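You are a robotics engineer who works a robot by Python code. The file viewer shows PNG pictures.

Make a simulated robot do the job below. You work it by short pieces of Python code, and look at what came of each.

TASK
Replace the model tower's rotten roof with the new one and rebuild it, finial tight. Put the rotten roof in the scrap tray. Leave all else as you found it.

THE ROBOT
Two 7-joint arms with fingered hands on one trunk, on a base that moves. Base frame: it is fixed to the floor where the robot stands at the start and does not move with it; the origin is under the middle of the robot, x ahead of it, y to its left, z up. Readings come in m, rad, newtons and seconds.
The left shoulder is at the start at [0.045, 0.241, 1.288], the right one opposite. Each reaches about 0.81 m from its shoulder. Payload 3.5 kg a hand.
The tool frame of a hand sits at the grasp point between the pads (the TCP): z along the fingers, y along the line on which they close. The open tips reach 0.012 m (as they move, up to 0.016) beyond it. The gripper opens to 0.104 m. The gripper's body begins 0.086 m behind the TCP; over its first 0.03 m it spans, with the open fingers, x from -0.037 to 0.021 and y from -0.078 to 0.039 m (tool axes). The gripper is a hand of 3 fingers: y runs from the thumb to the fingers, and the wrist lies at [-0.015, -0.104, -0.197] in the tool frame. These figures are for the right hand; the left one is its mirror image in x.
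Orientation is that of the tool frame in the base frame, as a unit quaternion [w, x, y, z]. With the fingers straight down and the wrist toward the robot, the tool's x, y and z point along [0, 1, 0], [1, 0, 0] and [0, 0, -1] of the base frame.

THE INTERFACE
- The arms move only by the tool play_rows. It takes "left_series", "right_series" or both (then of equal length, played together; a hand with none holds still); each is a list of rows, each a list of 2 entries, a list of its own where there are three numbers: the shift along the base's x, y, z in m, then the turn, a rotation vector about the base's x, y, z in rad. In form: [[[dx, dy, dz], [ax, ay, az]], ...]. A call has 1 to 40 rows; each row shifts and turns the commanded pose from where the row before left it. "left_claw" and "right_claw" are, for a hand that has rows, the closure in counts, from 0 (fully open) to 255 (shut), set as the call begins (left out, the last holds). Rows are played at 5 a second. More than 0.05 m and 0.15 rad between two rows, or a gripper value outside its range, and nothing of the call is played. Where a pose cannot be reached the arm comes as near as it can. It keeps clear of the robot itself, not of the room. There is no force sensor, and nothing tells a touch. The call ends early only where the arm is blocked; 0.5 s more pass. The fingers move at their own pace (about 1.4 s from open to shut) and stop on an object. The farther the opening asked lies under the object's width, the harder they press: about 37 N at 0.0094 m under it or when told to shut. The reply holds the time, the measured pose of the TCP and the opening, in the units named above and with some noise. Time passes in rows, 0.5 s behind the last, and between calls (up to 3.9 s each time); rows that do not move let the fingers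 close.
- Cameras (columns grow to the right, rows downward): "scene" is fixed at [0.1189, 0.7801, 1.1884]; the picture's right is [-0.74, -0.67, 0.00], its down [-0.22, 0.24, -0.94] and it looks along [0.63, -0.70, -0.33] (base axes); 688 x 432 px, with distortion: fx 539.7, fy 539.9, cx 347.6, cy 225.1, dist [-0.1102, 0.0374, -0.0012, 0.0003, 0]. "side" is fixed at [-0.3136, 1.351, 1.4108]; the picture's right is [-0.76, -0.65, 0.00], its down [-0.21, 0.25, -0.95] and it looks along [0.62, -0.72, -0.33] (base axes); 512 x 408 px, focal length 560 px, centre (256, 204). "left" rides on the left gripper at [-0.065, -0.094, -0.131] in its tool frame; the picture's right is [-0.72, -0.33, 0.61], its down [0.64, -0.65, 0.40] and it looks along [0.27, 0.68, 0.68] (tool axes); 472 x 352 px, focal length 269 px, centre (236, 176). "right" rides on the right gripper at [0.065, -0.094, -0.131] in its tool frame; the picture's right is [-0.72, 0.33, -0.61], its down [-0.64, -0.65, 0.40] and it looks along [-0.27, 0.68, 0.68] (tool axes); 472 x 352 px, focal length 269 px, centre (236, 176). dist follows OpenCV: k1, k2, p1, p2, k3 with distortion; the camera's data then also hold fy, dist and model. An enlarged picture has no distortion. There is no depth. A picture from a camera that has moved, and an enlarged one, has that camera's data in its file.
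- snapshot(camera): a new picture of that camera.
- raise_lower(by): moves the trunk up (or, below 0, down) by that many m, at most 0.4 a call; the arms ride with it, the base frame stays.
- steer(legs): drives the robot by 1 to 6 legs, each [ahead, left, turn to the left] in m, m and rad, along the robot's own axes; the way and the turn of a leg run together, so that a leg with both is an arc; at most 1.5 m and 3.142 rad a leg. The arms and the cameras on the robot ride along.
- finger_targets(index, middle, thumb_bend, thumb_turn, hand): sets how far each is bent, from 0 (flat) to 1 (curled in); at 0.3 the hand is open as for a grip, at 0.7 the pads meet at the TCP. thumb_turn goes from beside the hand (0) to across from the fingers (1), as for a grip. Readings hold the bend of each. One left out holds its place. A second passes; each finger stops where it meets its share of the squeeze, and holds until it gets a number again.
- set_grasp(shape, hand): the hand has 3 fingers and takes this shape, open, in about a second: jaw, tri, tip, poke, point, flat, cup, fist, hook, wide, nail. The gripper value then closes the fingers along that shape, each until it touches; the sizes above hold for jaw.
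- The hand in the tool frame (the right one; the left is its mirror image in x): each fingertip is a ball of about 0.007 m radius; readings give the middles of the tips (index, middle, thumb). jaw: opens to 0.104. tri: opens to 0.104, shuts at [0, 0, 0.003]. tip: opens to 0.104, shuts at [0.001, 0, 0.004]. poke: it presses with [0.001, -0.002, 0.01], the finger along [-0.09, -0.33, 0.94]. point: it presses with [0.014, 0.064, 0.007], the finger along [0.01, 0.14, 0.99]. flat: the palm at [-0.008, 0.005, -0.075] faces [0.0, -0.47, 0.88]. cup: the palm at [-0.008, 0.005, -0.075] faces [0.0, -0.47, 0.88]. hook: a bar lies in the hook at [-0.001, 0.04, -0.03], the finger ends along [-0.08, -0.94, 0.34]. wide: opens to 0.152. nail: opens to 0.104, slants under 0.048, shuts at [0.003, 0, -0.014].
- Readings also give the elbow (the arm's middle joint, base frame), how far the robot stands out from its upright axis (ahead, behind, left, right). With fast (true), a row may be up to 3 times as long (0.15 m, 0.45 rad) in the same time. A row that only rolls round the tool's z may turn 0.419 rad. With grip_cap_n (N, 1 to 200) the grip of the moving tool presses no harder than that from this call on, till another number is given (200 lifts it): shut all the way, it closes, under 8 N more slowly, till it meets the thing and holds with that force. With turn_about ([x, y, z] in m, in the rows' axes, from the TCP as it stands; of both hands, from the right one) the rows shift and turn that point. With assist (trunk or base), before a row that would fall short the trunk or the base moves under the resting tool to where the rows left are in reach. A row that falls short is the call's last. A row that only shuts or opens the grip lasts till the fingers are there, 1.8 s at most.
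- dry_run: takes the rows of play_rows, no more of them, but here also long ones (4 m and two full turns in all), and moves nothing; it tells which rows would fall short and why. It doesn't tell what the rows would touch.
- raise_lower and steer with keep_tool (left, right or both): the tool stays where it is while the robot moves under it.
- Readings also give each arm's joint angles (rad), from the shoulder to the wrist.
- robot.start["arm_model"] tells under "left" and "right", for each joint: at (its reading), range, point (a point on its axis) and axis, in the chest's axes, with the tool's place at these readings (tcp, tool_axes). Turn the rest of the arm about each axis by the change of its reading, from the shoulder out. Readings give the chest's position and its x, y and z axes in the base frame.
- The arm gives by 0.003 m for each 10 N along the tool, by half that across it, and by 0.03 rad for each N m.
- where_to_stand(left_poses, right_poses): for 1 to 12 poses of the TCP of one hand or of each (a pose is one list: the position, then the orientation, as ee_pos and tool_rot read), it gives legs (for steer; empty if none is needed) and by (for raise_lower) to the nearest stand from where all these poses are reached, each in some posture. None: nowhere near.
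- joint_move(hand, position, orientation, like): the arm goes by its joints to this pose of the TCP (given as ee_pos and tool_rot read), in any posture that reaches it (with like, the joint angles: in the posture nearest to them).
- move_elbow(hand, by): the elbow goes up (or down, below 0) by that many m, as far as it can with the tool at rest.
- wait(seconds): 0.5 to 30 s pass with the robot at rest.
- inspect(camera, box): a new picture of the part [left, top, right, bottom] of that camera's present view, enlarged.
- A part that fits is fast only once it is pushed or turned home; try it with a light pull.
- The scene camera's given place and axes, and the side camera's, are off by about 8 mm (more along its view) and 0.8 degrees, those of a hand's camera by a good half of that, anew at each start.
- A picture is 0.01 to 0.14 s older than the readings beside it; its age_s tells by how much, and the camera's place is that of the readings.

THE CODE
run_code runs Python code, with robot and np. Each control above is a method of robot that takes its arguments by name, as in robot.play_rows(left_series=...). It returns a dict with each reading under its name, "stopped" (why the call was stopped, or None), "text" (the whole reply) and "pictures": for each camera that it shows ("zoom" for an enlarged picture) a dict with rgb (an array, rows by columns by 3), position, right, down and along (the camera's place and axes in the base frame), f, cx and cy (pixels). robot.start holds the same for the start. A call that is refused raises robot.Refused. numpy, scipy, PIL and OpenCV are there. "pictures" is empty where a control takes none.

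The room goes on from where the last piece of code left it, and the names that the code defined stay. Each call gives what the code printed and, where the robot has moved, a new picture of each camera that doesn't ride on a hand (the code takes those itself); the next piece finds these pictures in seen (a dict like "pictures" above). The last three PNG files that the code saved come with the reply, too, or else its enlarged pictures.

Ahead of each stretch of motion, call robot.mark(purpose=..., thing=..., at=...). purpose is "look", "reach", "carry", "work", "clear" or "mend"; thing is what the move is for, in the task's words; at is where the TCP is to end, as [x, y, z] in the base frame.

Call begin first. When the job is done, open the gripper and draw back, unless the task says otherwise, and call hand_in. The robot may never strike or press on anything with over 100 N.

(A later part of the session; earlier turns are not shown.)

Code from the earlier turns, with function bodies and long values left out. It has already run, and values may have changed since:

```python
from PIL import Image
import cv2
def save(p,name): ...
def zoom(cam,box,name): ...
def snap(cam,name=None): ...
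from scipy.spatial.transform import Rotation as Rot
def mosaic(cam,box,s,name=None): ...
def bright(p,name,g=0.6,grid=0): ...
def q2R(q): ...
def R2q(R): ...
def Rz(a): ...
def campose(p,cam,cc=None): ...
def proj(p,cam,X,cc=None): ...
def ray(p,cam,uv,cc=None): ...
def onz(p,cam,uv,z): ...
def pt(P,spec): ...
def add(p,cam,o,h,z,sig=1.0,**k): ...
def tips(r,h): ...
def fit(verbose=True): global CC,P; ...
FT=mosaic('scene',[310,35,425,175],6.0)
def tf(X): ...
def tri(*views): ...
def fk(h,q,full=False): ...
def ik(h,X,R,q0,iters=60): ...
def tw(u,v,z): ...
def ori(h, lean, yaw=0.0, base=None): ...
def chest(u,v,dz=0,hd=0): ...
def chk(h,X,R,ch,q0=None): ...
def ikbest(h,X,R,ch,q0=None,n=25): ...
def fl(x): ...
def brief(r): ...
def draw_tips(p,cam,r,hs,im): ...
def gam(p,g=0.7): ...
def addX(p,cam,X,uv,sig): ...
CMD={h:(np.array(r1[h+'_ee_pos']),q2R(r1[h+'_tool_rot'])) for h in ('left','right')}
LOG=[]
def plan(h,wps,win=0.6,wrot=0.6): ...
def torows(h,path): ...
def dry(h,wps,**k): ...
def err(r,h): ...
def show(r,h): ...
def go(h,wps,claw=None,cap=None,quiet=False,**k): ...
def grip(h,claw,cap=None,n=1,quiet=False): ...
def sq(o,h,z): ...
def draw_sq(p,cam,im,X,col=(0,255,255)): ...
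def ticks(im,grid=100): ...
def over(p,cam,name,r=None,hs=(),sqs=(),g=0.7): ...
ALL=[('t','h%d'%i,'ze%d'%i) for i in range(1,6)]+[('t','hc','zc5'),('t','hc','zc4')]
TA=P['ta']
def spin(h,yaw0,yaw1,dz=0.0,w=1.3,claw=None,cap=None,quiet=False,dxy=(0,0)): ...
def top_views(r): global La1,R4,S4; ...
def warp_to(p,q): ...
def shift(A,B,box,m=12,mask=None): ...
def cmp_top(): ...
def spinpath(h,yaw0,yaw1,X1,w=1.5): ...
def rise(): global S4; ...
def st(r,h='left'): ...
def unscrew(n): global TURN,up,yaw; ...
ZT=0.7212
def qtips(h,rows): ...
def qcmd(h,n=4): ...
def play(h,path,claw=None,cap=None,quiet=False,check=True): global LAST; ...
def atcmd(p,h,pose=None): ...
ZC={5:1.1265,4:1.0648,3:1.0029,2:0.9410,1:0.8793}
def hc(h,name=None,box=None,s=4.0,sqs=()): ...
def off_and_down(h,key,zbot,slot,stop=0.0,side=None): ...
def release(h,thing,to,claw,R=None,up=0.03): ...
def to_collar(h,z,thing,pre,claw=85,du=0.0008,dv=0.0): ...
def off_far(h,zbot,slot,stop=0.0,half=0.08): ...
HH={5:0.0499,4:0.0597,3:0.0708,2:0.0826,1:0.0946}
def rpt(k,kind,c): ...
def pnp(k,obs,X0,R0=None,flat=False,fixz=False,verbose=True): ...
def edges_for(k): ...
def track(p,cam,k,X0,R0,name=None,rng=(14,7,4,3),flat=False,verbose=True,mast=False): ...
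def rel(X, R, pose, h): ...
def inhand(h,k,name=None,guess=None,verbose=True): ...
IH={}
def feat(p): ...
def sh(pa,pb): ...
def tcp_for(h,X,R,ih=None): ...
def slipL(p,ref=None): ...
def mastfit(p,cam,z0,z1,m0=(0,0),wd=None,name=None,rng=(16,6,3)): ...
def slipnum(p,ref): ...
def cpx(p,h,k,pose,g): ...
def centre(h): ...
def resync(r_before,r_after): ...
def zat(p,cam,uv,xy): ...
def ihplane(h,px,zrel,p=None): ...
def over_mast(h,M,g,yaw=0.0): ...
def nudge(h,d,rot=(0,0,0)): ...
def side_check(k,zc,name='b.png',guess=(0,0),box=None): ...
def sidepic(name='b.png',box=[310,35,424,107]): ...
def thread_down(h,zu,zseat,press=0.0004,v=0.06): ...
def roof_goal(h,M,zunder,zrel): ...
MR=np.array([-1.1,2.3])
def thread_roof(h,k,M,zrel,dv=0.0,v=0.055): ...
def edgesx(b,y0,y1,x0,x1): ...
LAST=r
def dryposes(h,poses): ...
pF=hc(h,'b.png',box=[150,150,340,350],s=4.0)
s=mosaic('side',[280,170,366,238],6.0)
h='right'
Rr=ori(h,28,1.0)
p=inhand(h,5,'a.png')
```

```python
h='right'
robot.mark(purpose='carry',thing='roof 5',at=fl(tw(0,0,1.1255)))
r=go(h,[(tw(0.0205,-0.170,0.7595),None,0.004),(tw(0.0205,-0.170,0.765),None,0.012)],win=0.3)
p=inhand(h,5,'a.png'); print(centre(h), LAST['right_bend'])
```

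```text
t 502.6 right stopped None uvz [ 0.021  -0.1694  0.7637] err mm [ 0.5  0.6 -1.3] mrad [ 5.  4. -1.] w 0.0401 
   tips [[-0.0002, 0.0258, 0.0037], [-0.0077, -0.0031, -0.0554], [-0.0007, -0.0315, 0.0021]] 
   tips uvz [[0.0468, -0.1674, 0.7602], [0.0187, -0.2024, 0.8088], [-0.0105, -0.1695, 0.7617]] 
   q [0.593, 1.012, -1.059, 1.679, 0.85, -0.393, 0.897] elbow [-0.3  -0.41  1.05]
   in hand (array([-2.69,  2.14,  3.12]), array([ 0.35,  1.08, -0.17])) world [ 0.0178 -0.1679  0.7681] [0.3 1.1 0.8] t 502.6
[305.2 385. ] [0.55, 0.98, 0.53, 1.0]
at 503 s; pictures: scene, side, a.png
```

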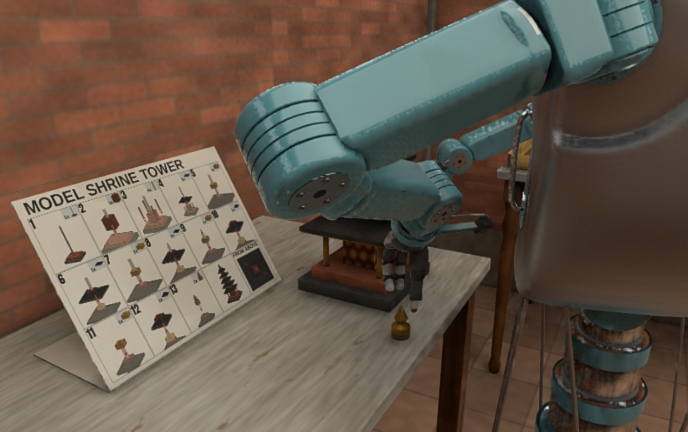

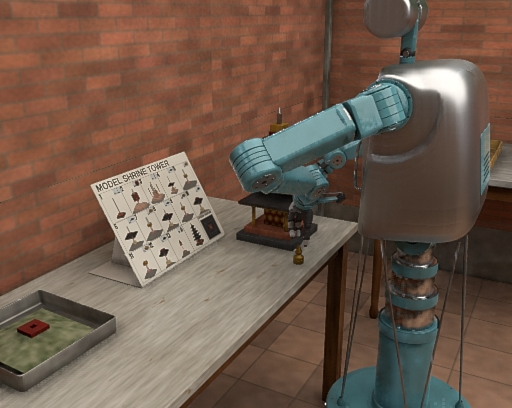

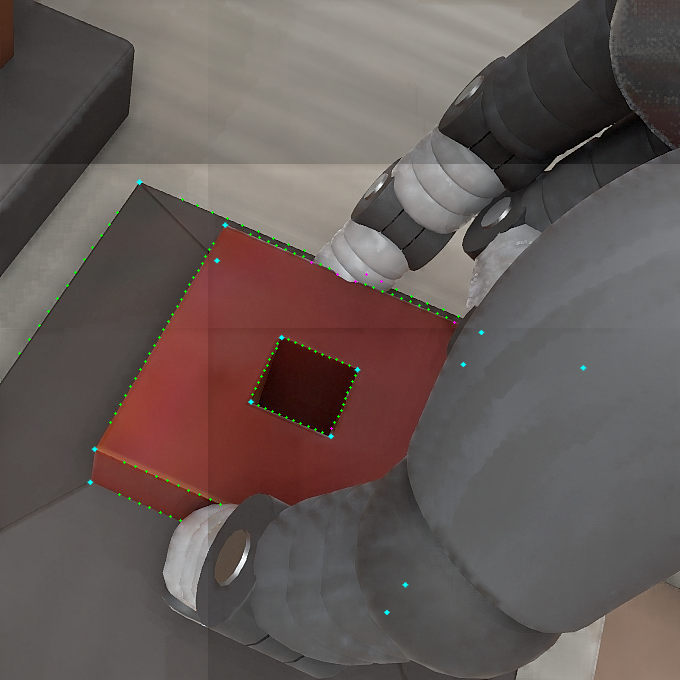

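```python
h='left'
Tg=tw(-0.1462,0.1605,0.7368)
robot.mark(purpose='reach',thing='finial',at=fl(Tg))
r=go(h,[(tw(-0.1462,0.1605,0.775),None,0.06),(Tg,None,0.05)],claw=135,win=0.5)
pF0=hc(h,'c.png')
r=grip(h,255,cap=18,n=5)
pF1=hc(h,'b.png')
h='right'; p=inhand(h,5,'a.png'); print(centre(h))
```

```text
t 504.9 left stopped None uvz [-0.1479  0.1599  0.7361] err mm [-1.7 -0.6 -0.7] mrad [ 2. -1.  2.] w 0.0484 
   tips [[-0.0061, 0.0308, 0.0039], [0.0111, 0.0305, 0.0046], [0.0002, -0.0319, 0.0026]] 
   tips uvz [[-0.1303, 0.1338, 0.7322], [-0.1184, 0.1462, 0.7315], [-0.1703, 0.1825, 0.7335]] 
   q [1.134, 0.705, -2.065, 2.107, 0.003, -0.862, 1.299] elbow [-0.19  0.49  1.06]
t 507.1 left stopped None uvz [-0.148   0.1599  0.7359] err mm [-1.8 -0.6 -0.9] mrad [ 2. -1.  2.] w 0.0237 
   tips [[-0.0057, 0.018, 0.0036], [0.0104, 0.0192, 0.0041], [0.0003, -0.0204, 0.0026]] 
   tips uvz [[-0.1392, 0.1432, 0.7323], [-0.127, 0.1537, 0.7318], [-0.1622, 0.1745, 0.7333]] 
   q [1.133, 0.705, -2.065, 2.107, 0.002, -0.862, 1.299] elbow [-0.19  0.49  1.06]
   in hand (array([-2.19,  4.04,  4.29]), array([ 3.6 ,  1.42, -0.09])) world [ 0.0182 -0.166   0.7693] [3.6 1.5 0.9] t 507.1
[296.4 373.9]
at 507 s; pictures: scene, side, c.png, b.png, a.png
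```

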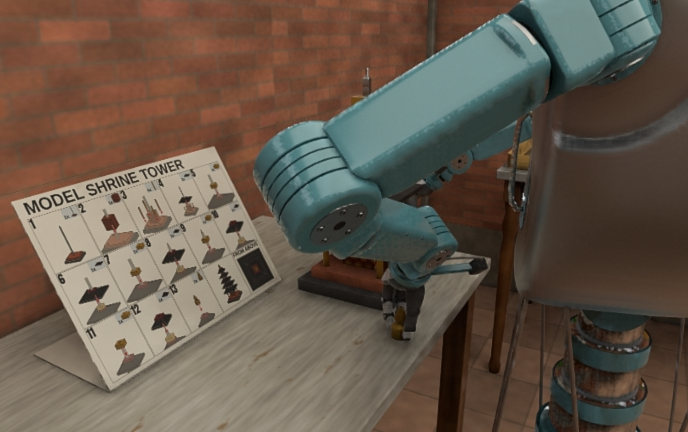

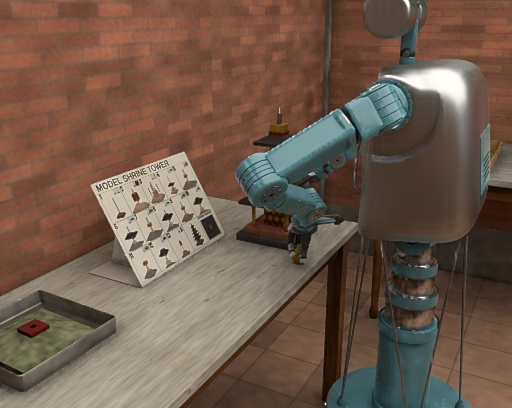

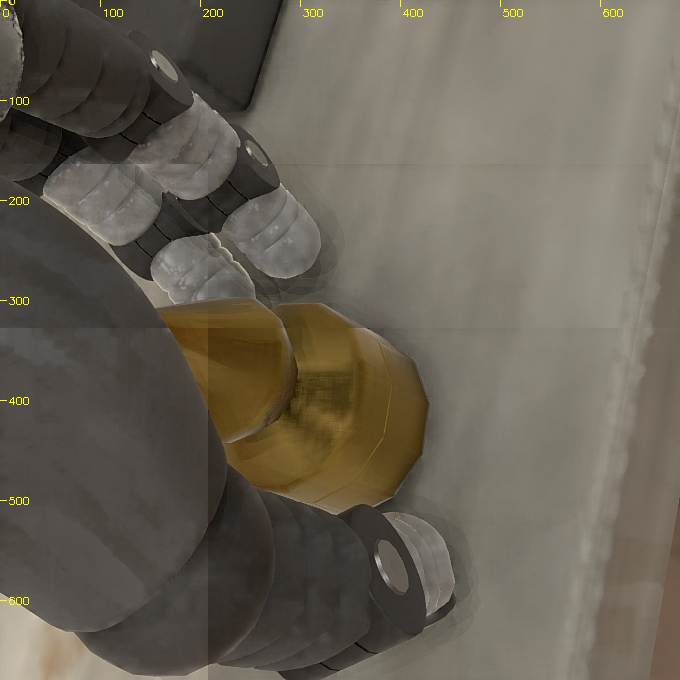

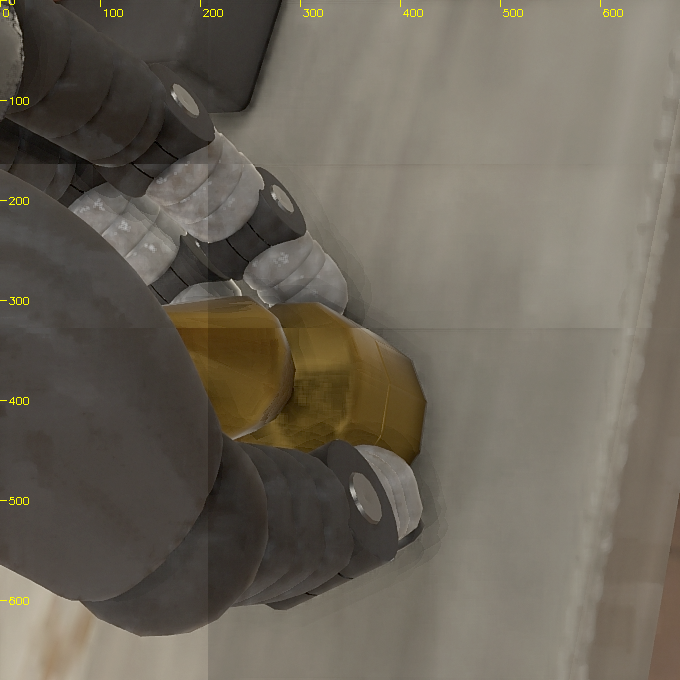

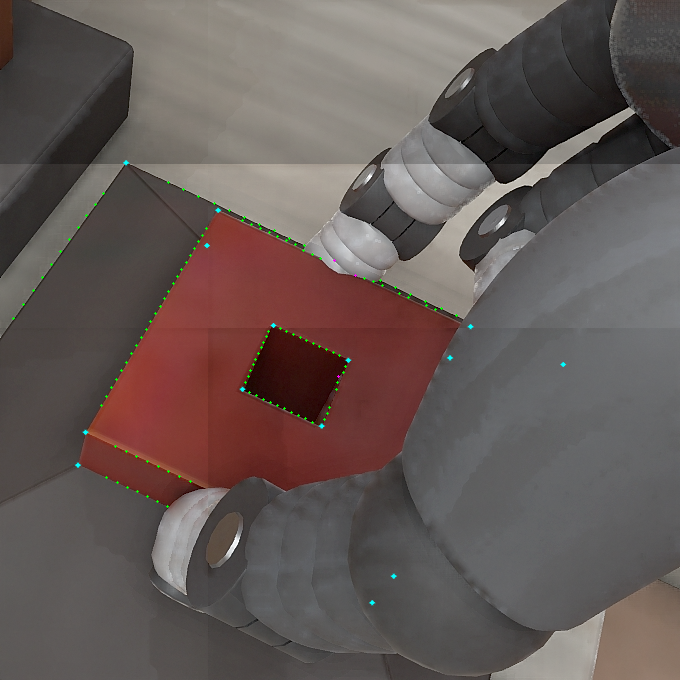

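```python
h='right'; c0=centre(h)
robot.mark(purpose='carry',thing='roof 5',at=fl(tw(0,0,1.1255)))
Xt,Rt=roof_goal(h,MR,1.144,IH[h][0][2]); T=tf(Xt); print(T)
r=go(h,[(tw(0.02,-0.172,0.80),Rt,0.04)],win=0.5)
p=inhand(h,5,'a.png'); print(c0,centre(h))
```

```text
[ 0.00120592 -0.00200207  1.17952818]
t 508.8 right stopped None uvz [ 0.02   -0.1725  0.7992] err mm [ 0.  -0.5 -0.8] mrad [ 6.  5. -3.] w 0.0389 
   tips [[0.0026, 0.026, 0.0038], [-0.0075, -0.0015, -0.0577], [0.0021, -0.0291, 0.0023]] 
   tips uvz [[0.0461, -0.1686, 0.7974], [0.0175, -0.2035, 0.8484], [-0.009, -0.1696, 0.7974]] 
   q [0.56, 1.061, -0.962, 1.836, 0.698, -0.541, 1.035] elbow [-0.31 -0.42  1.06]
   in hand (array([-2.2 ,  4.07,  4.26]), array([ 3.72,  1.45, -0.22])) world [ 0.0177 -0.1677  0.8039] [ 0.1  0.  -0.1] t 508.8
[296.4 373.9] [296.2 374. ]
at 509 s; pictures: scene, side, a.png
```

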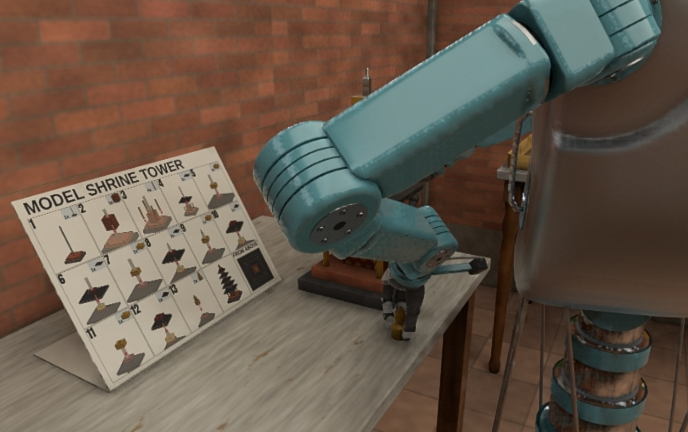

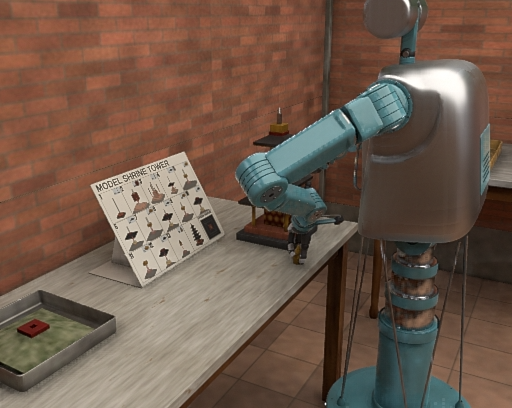

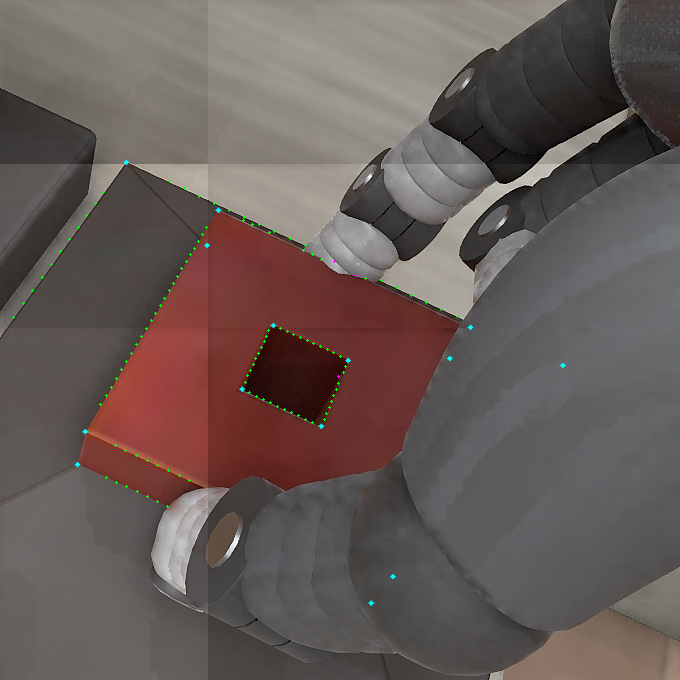

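```python
h='right'; c0=centre(h); MR2=MR+np.array([0.2,-0.4])
Xt,Rt=roof_goal(h,MR2,1.144,4.0); T=tf(Xt); print(T)
r=go(h,[(tw(0.015,-0.175,0.90),None,0.12),(tw(0.008,-0.17,1.10),Rt,0.15),(tw(0.003,-0.125,1.197),None,0.15),(tw(T[0],T[1]-0.012,1.197),None,0.12),(Xt,None,0.04)],win=0.7)
p=inhand(h,5,'a.png'); print(c0,centre(h), ihplane(h,centre(h),4.0)); b=sidepic(box=[310,25,424,97])
print(edgesx(b,218,228,40,640)); print(edgesx(b,340,370,290,380)); print(edgesx(b,112,120,220,460))
yw=np.degrees(Rot.from_matrix(Rz(-TA)@IH['R']).as_rotvec())[2]
Rr=Rz(TA+np.radians(yw))
print(proj(b,'scene',[tw(0,0,1.151)+Rr@np.array([a*HH[5],bb*HH[5],0]) for a,bb in ((1,1),(-1,1),(-1,-1),(1,-1))]).round(1).tolist())
print(proj(b,'scene',[tw(0,0,1.1835)+Rr@np.array([a*.0238,bb*.0238,0]) for a,bb in ((1,1),(-1,1),(-1,-1),(1,-1))]).round(1).tolist())
```

```text
[ 0.00125064 -0.00242222  1.17982592]
t 514.1 right stopped None uvz [ 1.0000e-03 -2.9000e-03  1.1788e+00] err mm [-0.2 -0.5 -1. ] mrad [-1. -1.  0.] w 0.0389 
   tips [[0.0021, 0.0261, 0.004], [-0.0075, -0.0015, -0.0577], [0.0033, -0.0306, 0.0038]] 
   tips uvz [[0.0272, 0.0008, 1.1767], [-0.0016, -0.0334, 1.2283], [-0.0295, 0.0015, 1.1759]] 
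   q [1.576, 0.637, -0.883, 2.149, 1.183, -1.669, 1.47] elbow [-0.13 -0.33  1.19]
   in hand (array([-1.55,  4.51,  3.69]), array([ 4.22,  1.61, -1.19])) world [-4.0000e-04  2.3000e-03  1.1832e+00] [ 0.5  0.1 -1. ] t 514.1
[296.2 374. ] [294.4 371.5] [-1.74148127  4.49623443  4.        ]
[(107, 8), (110, 80), (112, 19), (412, 9), (414, 12), (556, 68)]
[(316, 48), (352, 14), (368, 63)]
[(229, 119), (372, 11), (375, 11), (397, 9), (400, 77), (405, 18), (411, 34), (416, 13), (419, 9), (422, 9), (428, 13), (436, 9), (445, 36), (451, 9), (457, 14)]
[[116.7, 217.0], [418.4, 223.1], [563.7, 207.8], [279.5, 202.8]]
[[236.1, 99.7], [379.3, 99.6], [451.7, 97.2], [312.5, 97.3]]
at 514 s; pictures: scene, side, a.png, b.png
```

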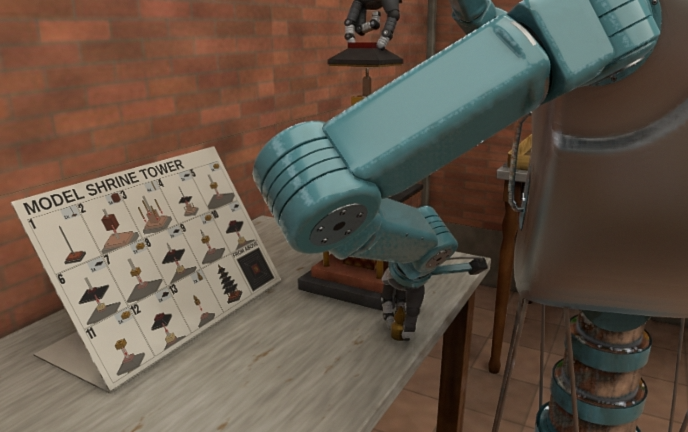

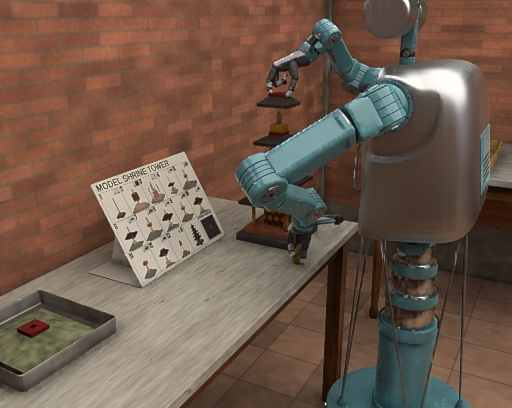

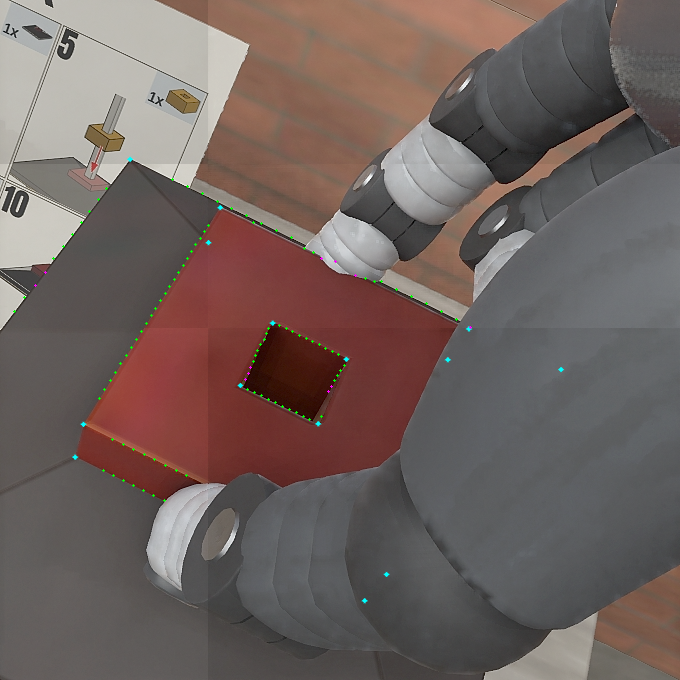

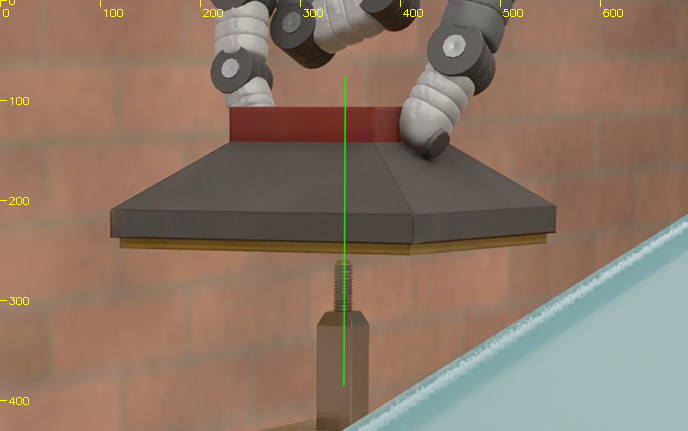

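```python
r=thread_roof('right',5,np.array([-1.8,1.6]),3.8,dv=0.0)
b=sidepic(box=[310,40,424,112])
```

```text
stud in, err [-0.3  0.3 -2.1]
   in hand (array([-1.71,  4.12,  3.85]), array([ 3.93,  1.39, -0.46])) world [-0.0019  0.0012  1.1676] [-0.3 -0.2  0.7] t 515.6
past shoulder, err [ 0.2 -0.2 -1.4]
   in hand (array([-1.62,  4.09,  3.69]), array([ 4.44,  1.36, -0.45])) world [-0.0018  0.0012  1.1494] [ 0.2 -0.2  0.8] t 516.8
[296.7 372.9]
t 518.5 right stopped None uvz [ 0.0024 -0.0055  1.1253] err mm [ 2.4 -2.3  2.7] mrad [-1.  4. -5.] w 0.0387 
   tips [[0.0032, 0.0262, 0.0042], [-0.0075, -0.0015, -0.0577], [0.003, -0.0299, 0.0028]] 
   tips uvz [[0.0286, -0.0004, 1.1233], [0.0003, -0.0355, 1.1751], [-0.0275, -0.0021, 1.1233]] 
   q [1.442, 0.695, -0.948, 2.225, 1.068, -1.576, 1.466] elbow [-0.15 -0.34  1.16]
   in hand (array([-1.61,  4.56,  3.58]), array([ 3.97,  1.22, -0.36])) world [-0.0018  0.0016  1.1258] [-0.3 -0.4  0.8] t 518.5
[293.8 372.1]
at 519 s; pictures: scene, side, c.png, a.png, b.png
```

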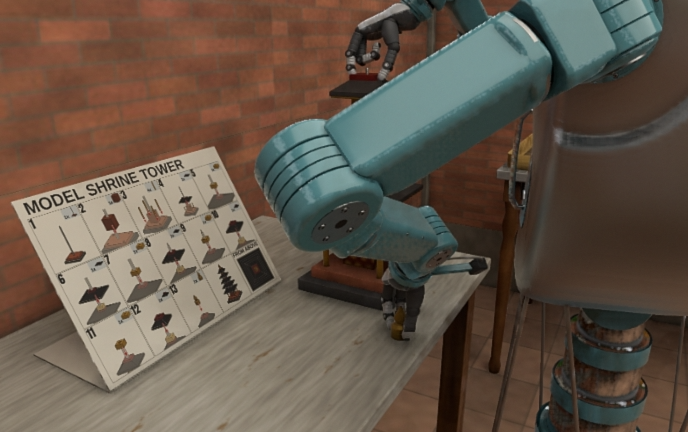

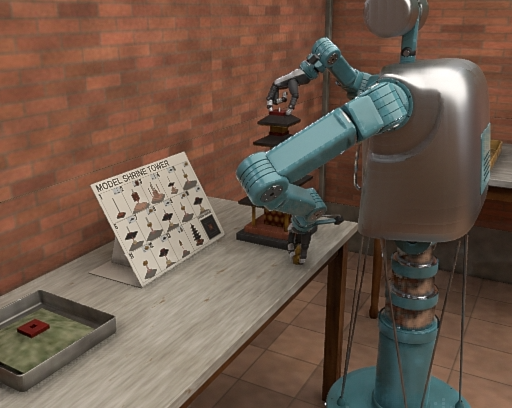

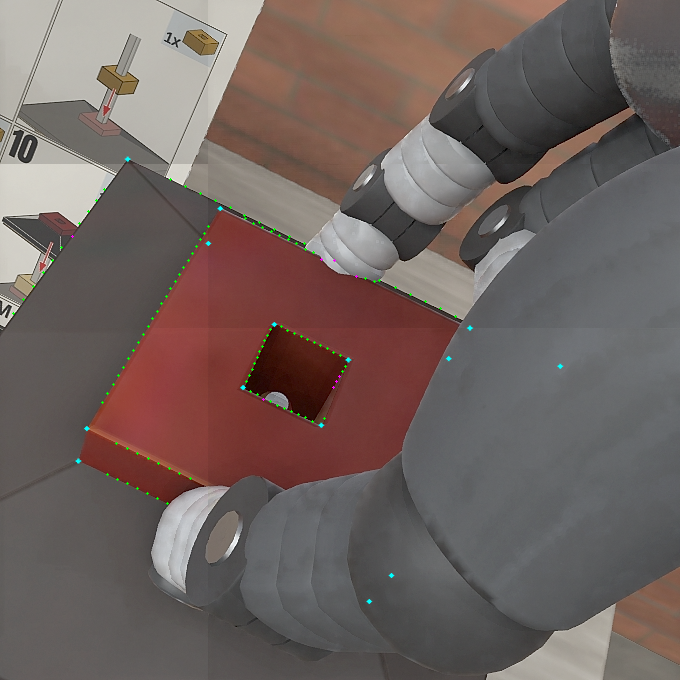

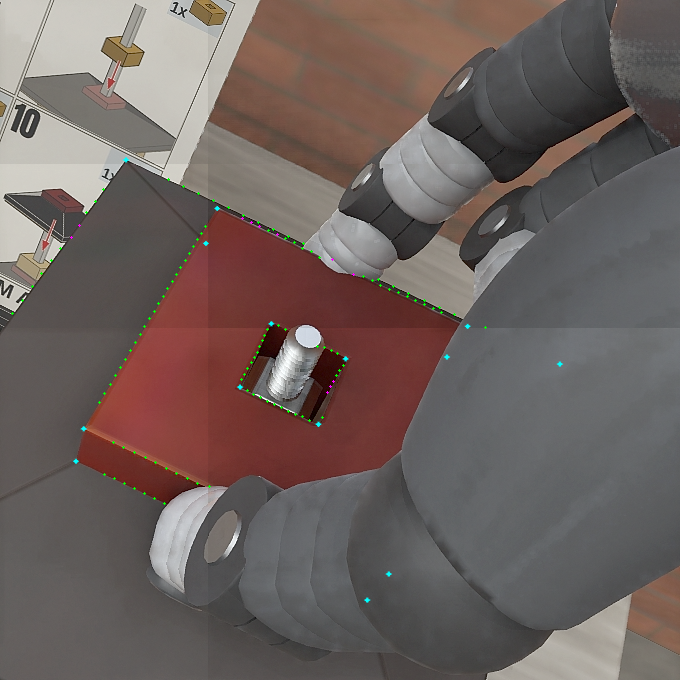

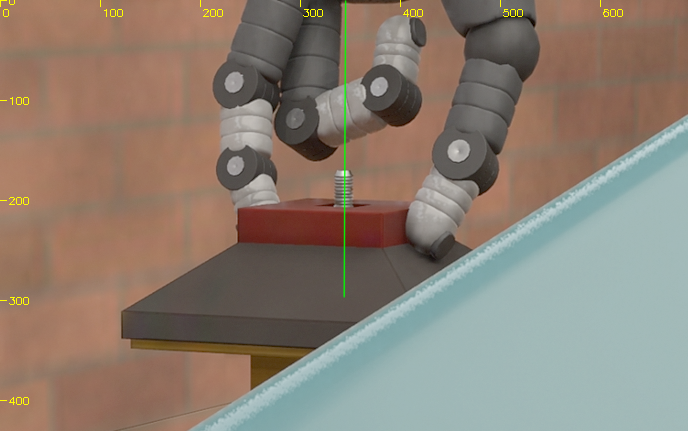

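```python
h='right'; X=tf(CMD[h][0])
print(LAST['chest position'], np.round(err(LAST,'left')[0]*1000,1), LAST['left_grip_width'])
app=tw(0,-0.098,1.031)
wR=[(tw(X[0],X[1]-0.008,X[2]+0.016),None,0.05),(tw(0.0,-0.075,1.15),ori(h,32),0.13),(tw(0,-0.125,1.09),ori(h,45),0.14,0.6),(app,ori(h,55),0.1,0.6)]
dry(h,wR+[(tw(0,-0.04,1.0282),None,0.05)],win=0.5)
h='left'
for yaw in (45,):
    wL=[(tw(-0.1462,0.1605,0.78),None,0.07),(tw(-0.09,0.172,0.87),ori(h,0,-40),0.15,0.8),(tw(-0.03,0.172,1.04),ori(h,0,-10),0.15,0.8),(tw(-0.005,0.12,1.185),ori(h,0,15),0.15,0.8),(tw(0.002,0.01,1.185),ori(h,0,yaw),0.12,0.8),(tw(0.002,0,1.158),None,0.04)]
    dry(h,wL,win=0.7)
    ps=[(w[0],w[1] if w[1] is not None else (CMD[h][1] if i==0 else ori(h,0,yaw))) for i,w in enumerate(wL)]+[(tw(0.002,0,1.145),ori(h,0,y)) for y in (45,0,-45,-90,-135,-90,-45,0,45)]
    print(dryposes(h,ps))
```

```text
[0.3209, -0.0083, 1.2124] [-1.8 -0.4 -0.9] 0.0238
right 19 rows, max 0.027 0.078 every row is in reach
right fingertips at the last pose, as now bent (base frame): [[0.774, -0.018, 1.027], [0.759, -0.08, 1.054], [0.719, -0.031, 1.028]]
left 30 rows, max 0.029 0.112 left hand would fall short: row 28 (row 28: the arm would meet the other arm; short by 0.004 m and 0.0 rad; the last pose is in reach with the trunk moved by -0.05 m; with assist the robot looks for a place from which the rows are in reach)
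left fingertips at the last pose, as now bent (base frame): [[0.756, 0.022, 1.153], [0.742, 0.032, 1.153], [0.73, -0.008, 1.154]]
left hand would fall short: row 6, 7, 8, 9, 10, 11, 12, 13, 14, 15 (row 6: the arm would meet the other arm; short by 0.005 m and 0.0 rad; the last pose is in reach with the trunk moved by -0.05 m; with assist the robot looks for a place from which the rows are in reach)
left fingertips at the last pose, as now bent (base frame): [[0.756, 0.022, 1.14], [0.742, 0.032, 1.14], [0.73, -0.008, 1.141]]
at 519 s; pictures: scene, side
```

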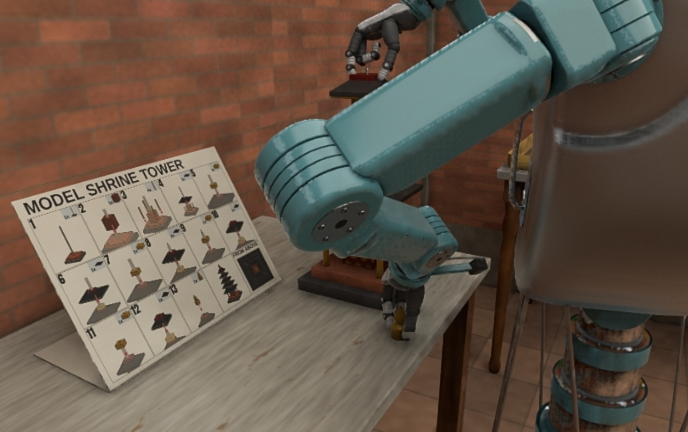

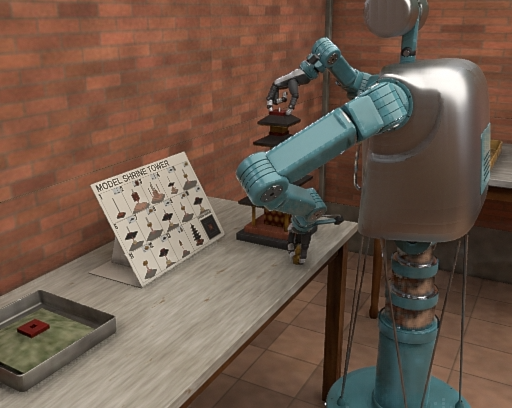

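```python
h='right'
robot.mark(purpose='clear',thing='roof 5',at=fl(app))
r=play(h,[CMD[h]]*2+plan(h,wR,win=0.5),claw=85)
robot.mark(purpose='reach',thing='tower',at=fl(tw(0,-0.04,1.0282)))
r=robot.set_grasp(shape='wide',hand='right'); LAST=r; show(r,h)
pR=atcmd(mosaic('right',[0,0,472,352],2.0),'right'); over(pR,'right','a.png',None,[],ALL)
print(LAST['chest position'], np.round(err(LAST,'left')[0]*1000,1), LAST['left_grip_width'])
X4,R4_=track(atcmd(mosaic('right',[60,60,330,300],3.0),'right'),'right',4,tw(0,0,ZC[4]),Rz(TA),'b.png',flat=True)
```

```text
t 522.9 right stopped None uvz [-4.0000e-04 -9.8000e-02  1.0298e+00] err mm [-0.4 -0.  -1.2] mrad [2. 8. 1.] w 0.0705 
   tips [[-0.0005, 0.0414, 0.0037], [-0.0088, -0.0022, -0.0465], [-0.0001, -0.043, 0.0025]] 
   tips uvz [[0.041, -0.0952, 1.0269], [-0.0024, -0.1412, 1.0492], [-0.0434, -0.0961, 1.0286]] 
   q [0.707, 1.278, -0.749, 2.199, 1.321, -0.508, 1.143] elbow [-0.31 -0.45  1.13]
t 523.8 right stopped None uvz [-5.00e-04 -9.80e-02  1.03e+00] err mm [-0.5  0.  -1. ] mrad [-0.  7.  1.] w 0.1501 
   tips [[0.0059, 0.0827, -0.0135], [-0.0113, 0.0806, -0.0115], [-0.0008, -0.0832, -0.014]] 
   tips uvz [[0.0823, -0.1055, 1.042], [0.0801, -0.1138, 1.0268], [-0.0836, -0.11, 1.0379]] 
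   q [0.707, 1.278, -0.747, 2.199, 1.321, -0.51, 1.143] elbow [-0.31 -0.45  1.13]
[0.3211, -0.0078, 1.2106] [-1.7 -0.5 -0.9] 0.0241
  uvz [5.0000e-04 2.2000e-03 1.0667e+00] rot [-0.12 -0.55 -0.61] inl 116 / 129
at 524 s; pictures: scene, side, a.png, b.png
```

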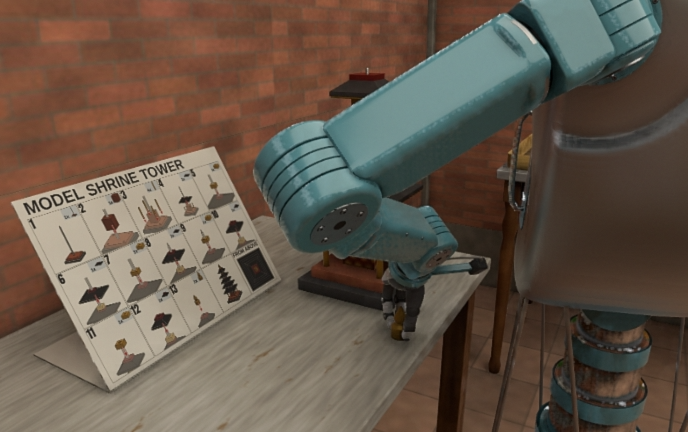

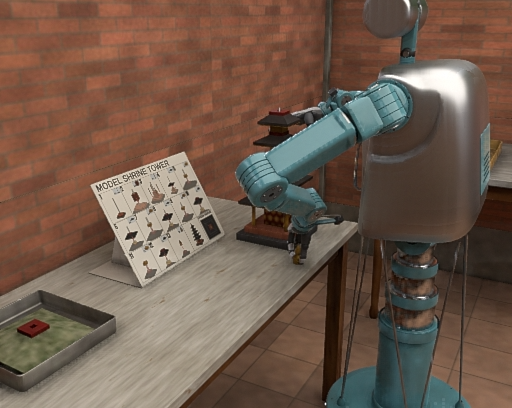

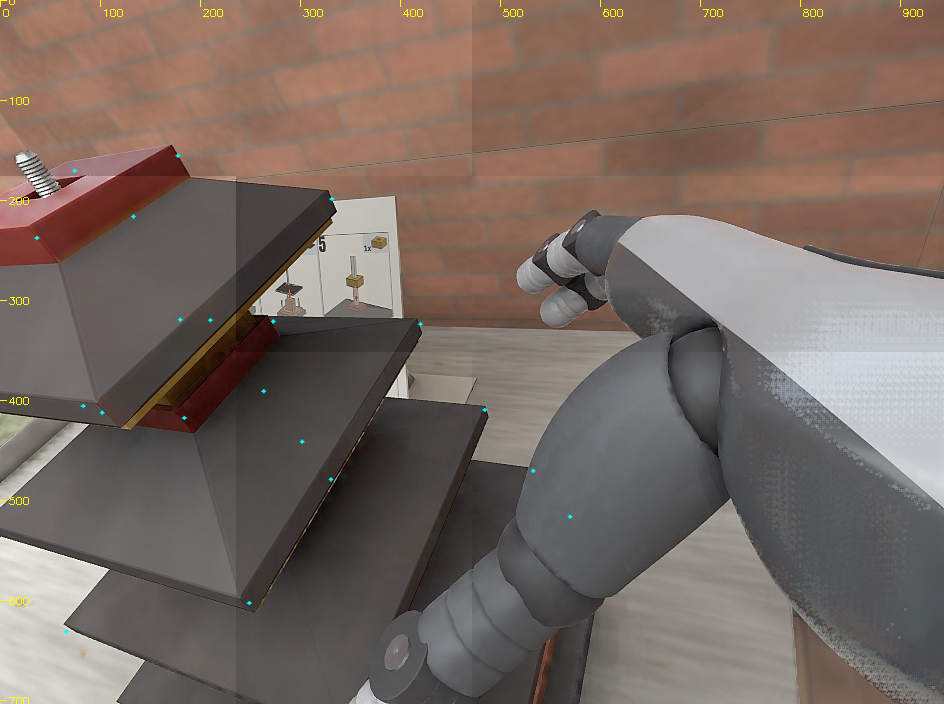

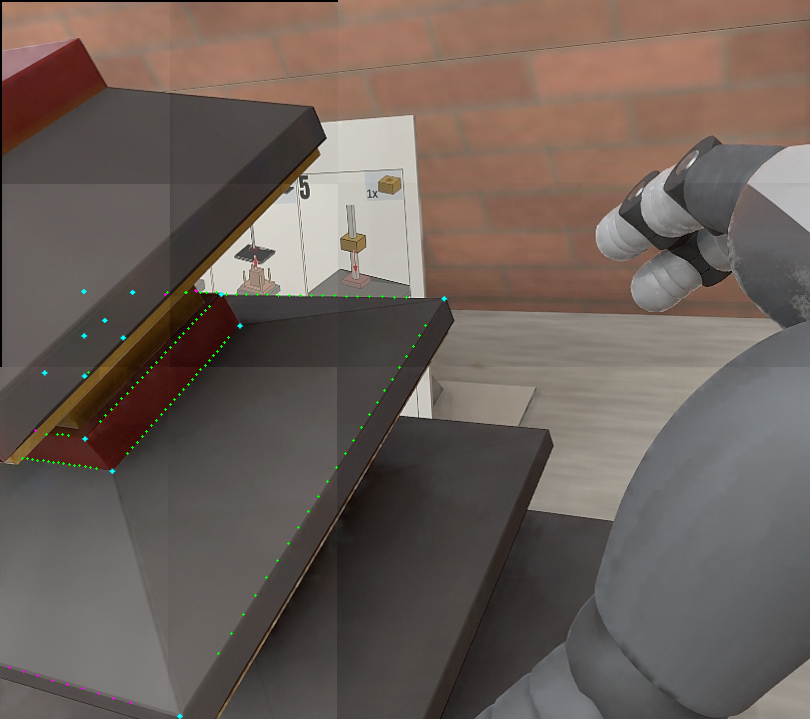

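```python
h='right'
r=go(h,[(tw(0.0003,-0.04,1.029),None,0.05)],claw=20,win=0.5)
r=grip(h,64,cap=25,n=3)
print(LAST['chest position'], np.round(err(LAST,'left')[0]*1000,1), LAST['left_grip_width'])
pR=atcmd(mosaic('right',[0,0,472,352],2.0),'right'); over(pR,'right','a.png',None,[],ALL)
h='left'; yaw=45
dry(h,wL,win=0.7)
print(dryposes(h,ps))
```

```text
t 526.4 right stopped None uvz [ 0.0018 -0.041   1.0282] err mm [ 1.5 -1.  -0.8] mrad [-1.  7.  4.] w 0.14 
   tips [[0.0057, 0.0771, -0.0094], [-0.0105, 0.0776, -0.008], [0.0, -0.0776, -0.01]] 
   tips uvz [[0.079, -0.0451, 1.0377], [0.0794, -0.0533, 1.0236], [-0.0757, -0.0494, 1.0345]] 
   q [0.733, 1.068, -0.752, 2.248, 1.007, -0.686, 1.395] elbow [-0.28 -0.43  1.09]
t 528.2 right stopped None uvz [-4.0000e-04 -4.2500e-02  1.0285e+00] err mm [-0.7 -2.5 -0.5] mrad [ 1.  3. -2.] w 0.1151 
   tips [[0.0075, 0.0654, -0.0011], [-0.012, 0.0606, 0.0022], [-0.0001, -0.0661, -0.0026]] 
   tips uvz [[0.065, -0.0392, 1.0351], [0.0602, -0.0477, 1.0172], [-0.0665, -0.0446, 1.0301]] 
   q [0.731, 1.073, -0.75, 2.25, 1.009, -0.681, 1.393] elbow [-0.28 -0.42  1.09]
[0.3211, -0.0081, 1.2106] [-1.9 -0.8 -0.9] 0.0242
left 30 rows, max 0.029 0.112 every row is in reach
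left fingertips at the last pose, as now bent (base frame): [[0.756, 0.022, 1.153], [0.743, 0.031, 1.153], [0.73, -0.008, 1.154]]
every row is in reach
left fingertips at the last pose, as now bent (base frame): [[0.756, 0.022, 1.14], [0.743, 0.032, 1.14], [0.73, -0.008, 1.141]]
at 528 s; pictures: scene, side, a.png
```

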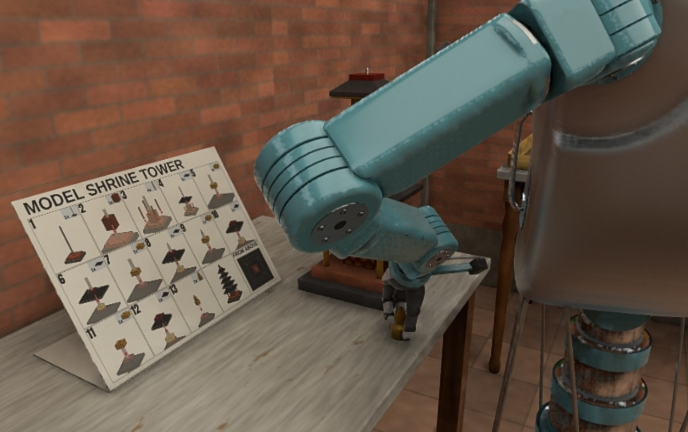

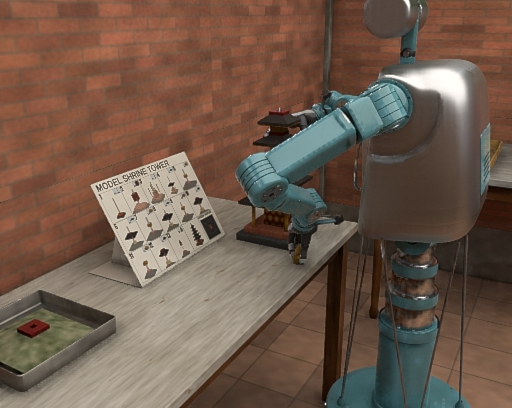

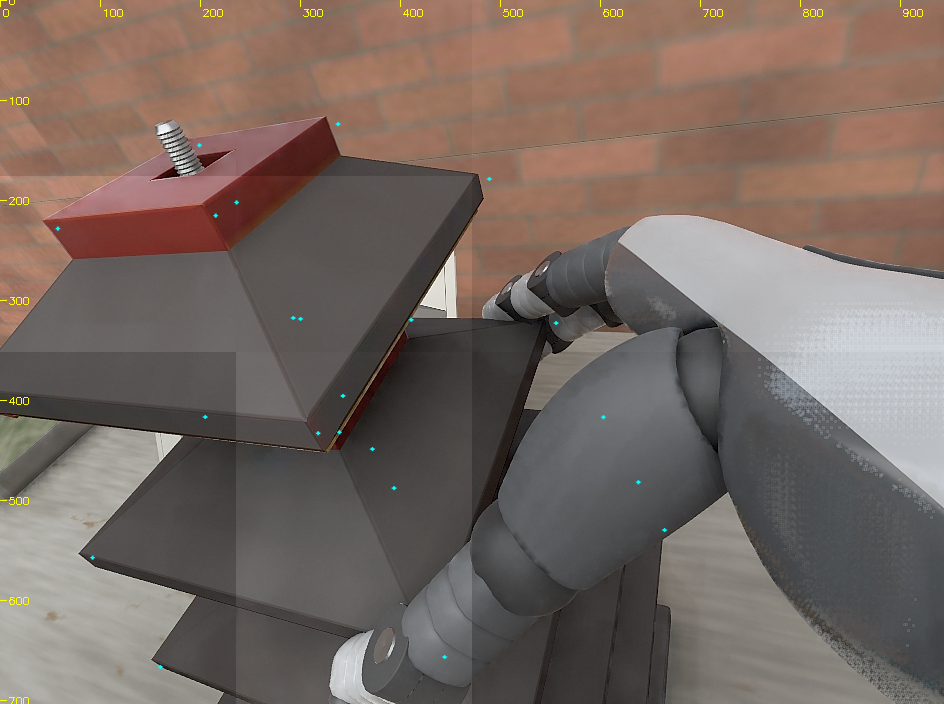

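```python
h='left'
REF5=mosaic('scene',[310,25,424,95],6.0)
robot.mark(purpose='carry',thing='finial',at=fl(tw(0.003,0,1.147)))
wL=[(tw(-0.1462,0.1605,0.78),None,0.07),(tw(-0.09,0.175,0.87),ori(h,0,-40),0.15,0.8),(tw(-0.03,0.178,1.04),ori(h,0,-15),0.15,0.8),(tw(-0.005,0.135,1.185),ori(h,0,10),0.15,0.8),(tw(0.003,0.01,1.185),ori(h,0,45),0.12,0.8),(tw(0.003,0,1.1586),None,0.04)]
r=go(h,wL,win=0.7)
La1=hc(h,'a.png')
S4=mosaic('scene',[310,25,424,95],6.0); over(S4,'scene','c.png')
R4=mosaic('right',[20,0,160,110],5.0); over(R4,'right','b.png')
print(rise())
```

```text
t 534.5 left stopped None uvz [ 1.9000e-03 -7.0000e-04  1.1577e+00] err mm [-1.1 -0.7 -0.9] mrad [5. 4. 2.] w 0.0237 
   tips [[-0.0064, 0.0172, 0.0041], [0.0107, 0.0187, 0.0041], [-0.0013, -0.0197, 0.0039]] 
   tips uvz [[0.0186, 0.0069, 1.1536], [0.0075, 0.0201, 1.1537], [-0.0111, -0.0156, 1.1538]] 
   q [2.25, -0.271, -1.71, 1.192, 1.635, -1.887, 2.114] elbow [-0.15  0.2   1.35]
(np.float64(8.94), array([  6.43, -30.  ,   0.32]))
at 535 s; pictures: scene, side, a.png, c.png, b.png
```

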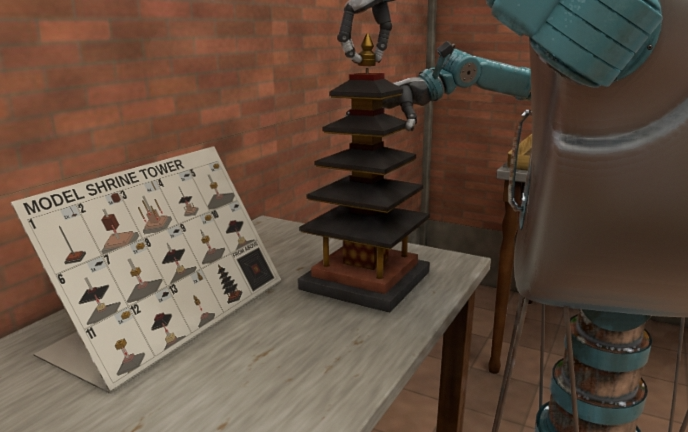

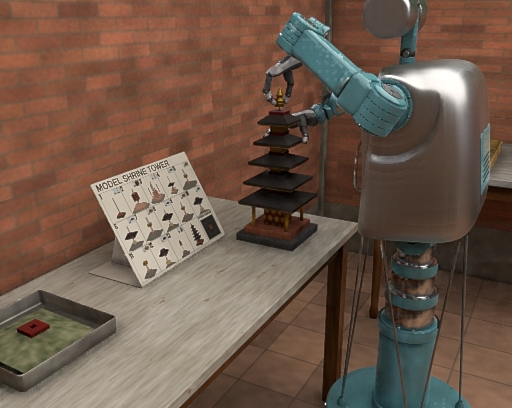

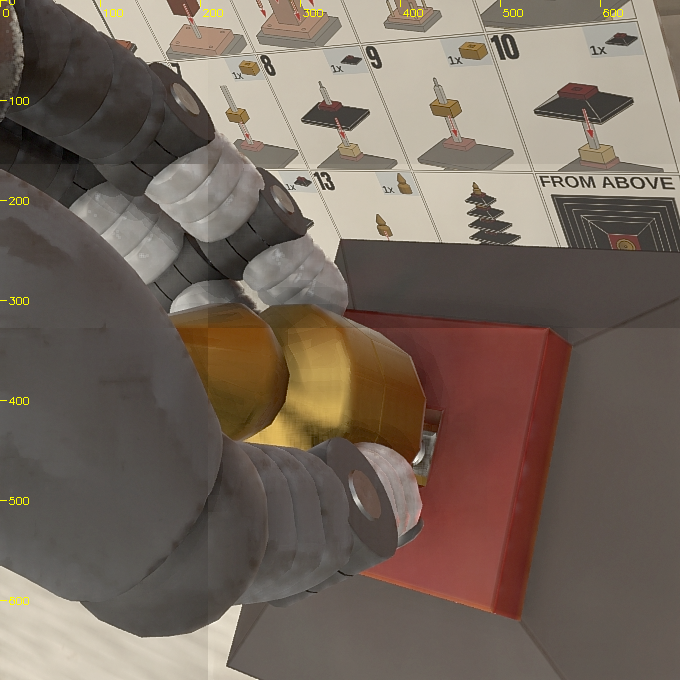

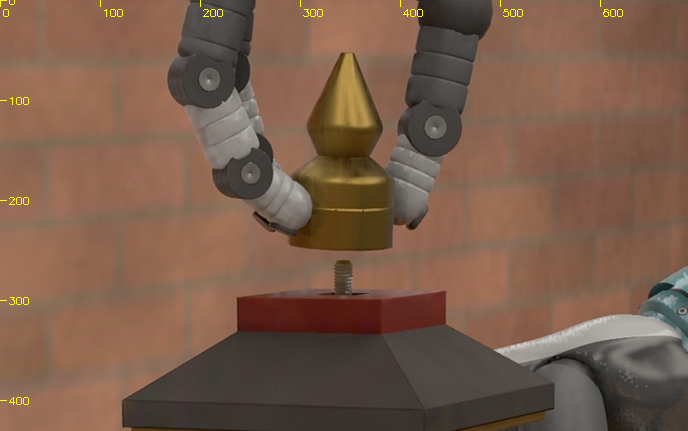

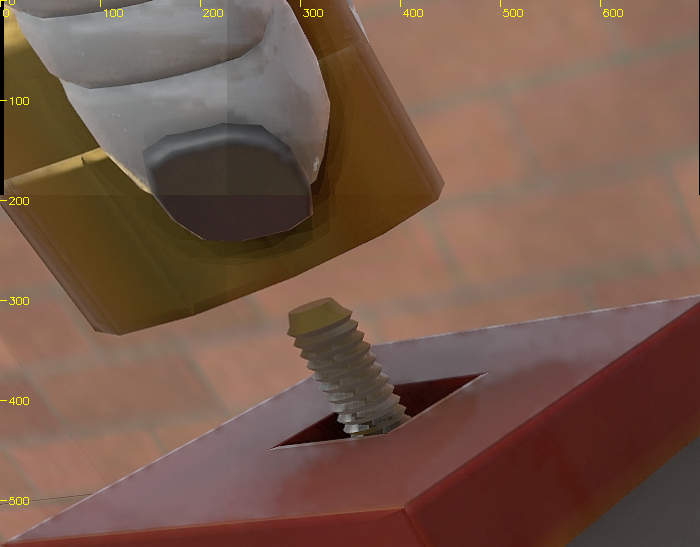

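```python
R4=mosaic('right',[0,0,150,110],5.0); R4=atcmd(R4,'right'); im=gam(R4,0.6); ticks(im); Image.fromarray(im).save('b.png')
S6=mosaic('scene',[345,28,391,80],6.0)
im=cv2.resize(gam(S4,0.6)[30:330,220:470],None,fx=3,fy=3,interpolation=cv2.INTER_CUBIC); ticks(im); Image.fromarray(im).save('c.png')
for y in (56,70,90,110,126,140,180,190,238,244,270,280,290): print(y,edgesx(S4,y-1,y+2,270,410))
FTw=FT
print('ref'); 
for y in (115,125,145,165,182,196,240,250,280,290): print(y,edgesx(FT,y-1,y+2,270,410))
print(FT['f'],FT['cx'],FT['cy'],S4['f'],S4['cx'],S4['cy'])
Image.fromarray(gam(FT,0.6)).save('a.png')
```

```text
56 [(339, 93), (344, 99), (352, 113), (355, 94)]
70 [(332, 79), (340, 93), (354, 93), (358, 48), (360, 86)]
90 [(322, 58), (329, 8), (334, 32), (337, 30), (348, 14), (352, 10), (355, 11), (361, 39), (364, 42), (369, 58), (406, 81)]
110 [(312, 59), (326, 13), (330, 15), (336, 29), (344, 18), (348, 25), (355, 14), (360, 18), (367, 39), (377, 73), (405, 36)]
126 [(306, 50), (324, 15), (349, 16), (352, 18), (362, 12), (368, 25), (376, 16), (382, 90), (397, 88)]
140 [(311, 63), (374, 10), (378, 63), (396, 20)]
180 [(272, 183), (276, 9), (279, 42), (283, 29), (288, 18), (292, 103), (296, 41), (307, 12), (311, 16), (315, 8), (321, 10), (325, 11), (328, 16), (341, 19), (346, 11), (348, 12), (352, 21), (380, 29), (385, 19), (388, 12), (394, 56), (398, 35), (401, 43), (404, 25)]
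190 [(279, 31), (284, 11), (289, 30), (292, 28), (299, 31), (306, 83), (309, 10), (313, 8), (388, 10), (390, 10), (393, 14), (401, 10), (407, 16)]
238 [(289, 40), (392, 90)]
244 [(290, 55), (293, 8), (310, 9), (392, 82)]
270 [(334, 55), (352, 59)]
280 [(310, 10), (334, 72), (347, 26), (351, 42)]
290 [(301, 10), (305, 11), (331, 13), (334, 53), (345, 19), (351, 37)]
ref
115 [(310, 46), (315, 10), (320, 19), (330, 21), (333, 15), (340, 19), (362, 8), (375, 38), (382, 8), (386, 44)]
125 [(311, 49), (323, 8), (386, 60)]
145 [(320, 53), (376, 74)]
165 [(299, 23), (304, 20), (309, 21), (313, 13), (330, 24), (343, 12), (347, 14), (350, 13), (361, 9), (370, 8), (378, 16), (382, 18), (398, 14)]
182 [(295, 40), (401, 55)]
196 [(295, 36), (401, 44)]
240 [(280, 8), (290, 9), (294, 12), (298, 9), (351, 8), (376, 11), (393, 8), (396, 13), (400, 9)]
250 []
280 [(383, 16)]
290 [(388, 20)]
3182.2000000000003 231.13713904931143 1136.5000000000002 3140.2 229.10000000000002 1182.1
at 535 s; pictures: b.png, c.png, a.png
```

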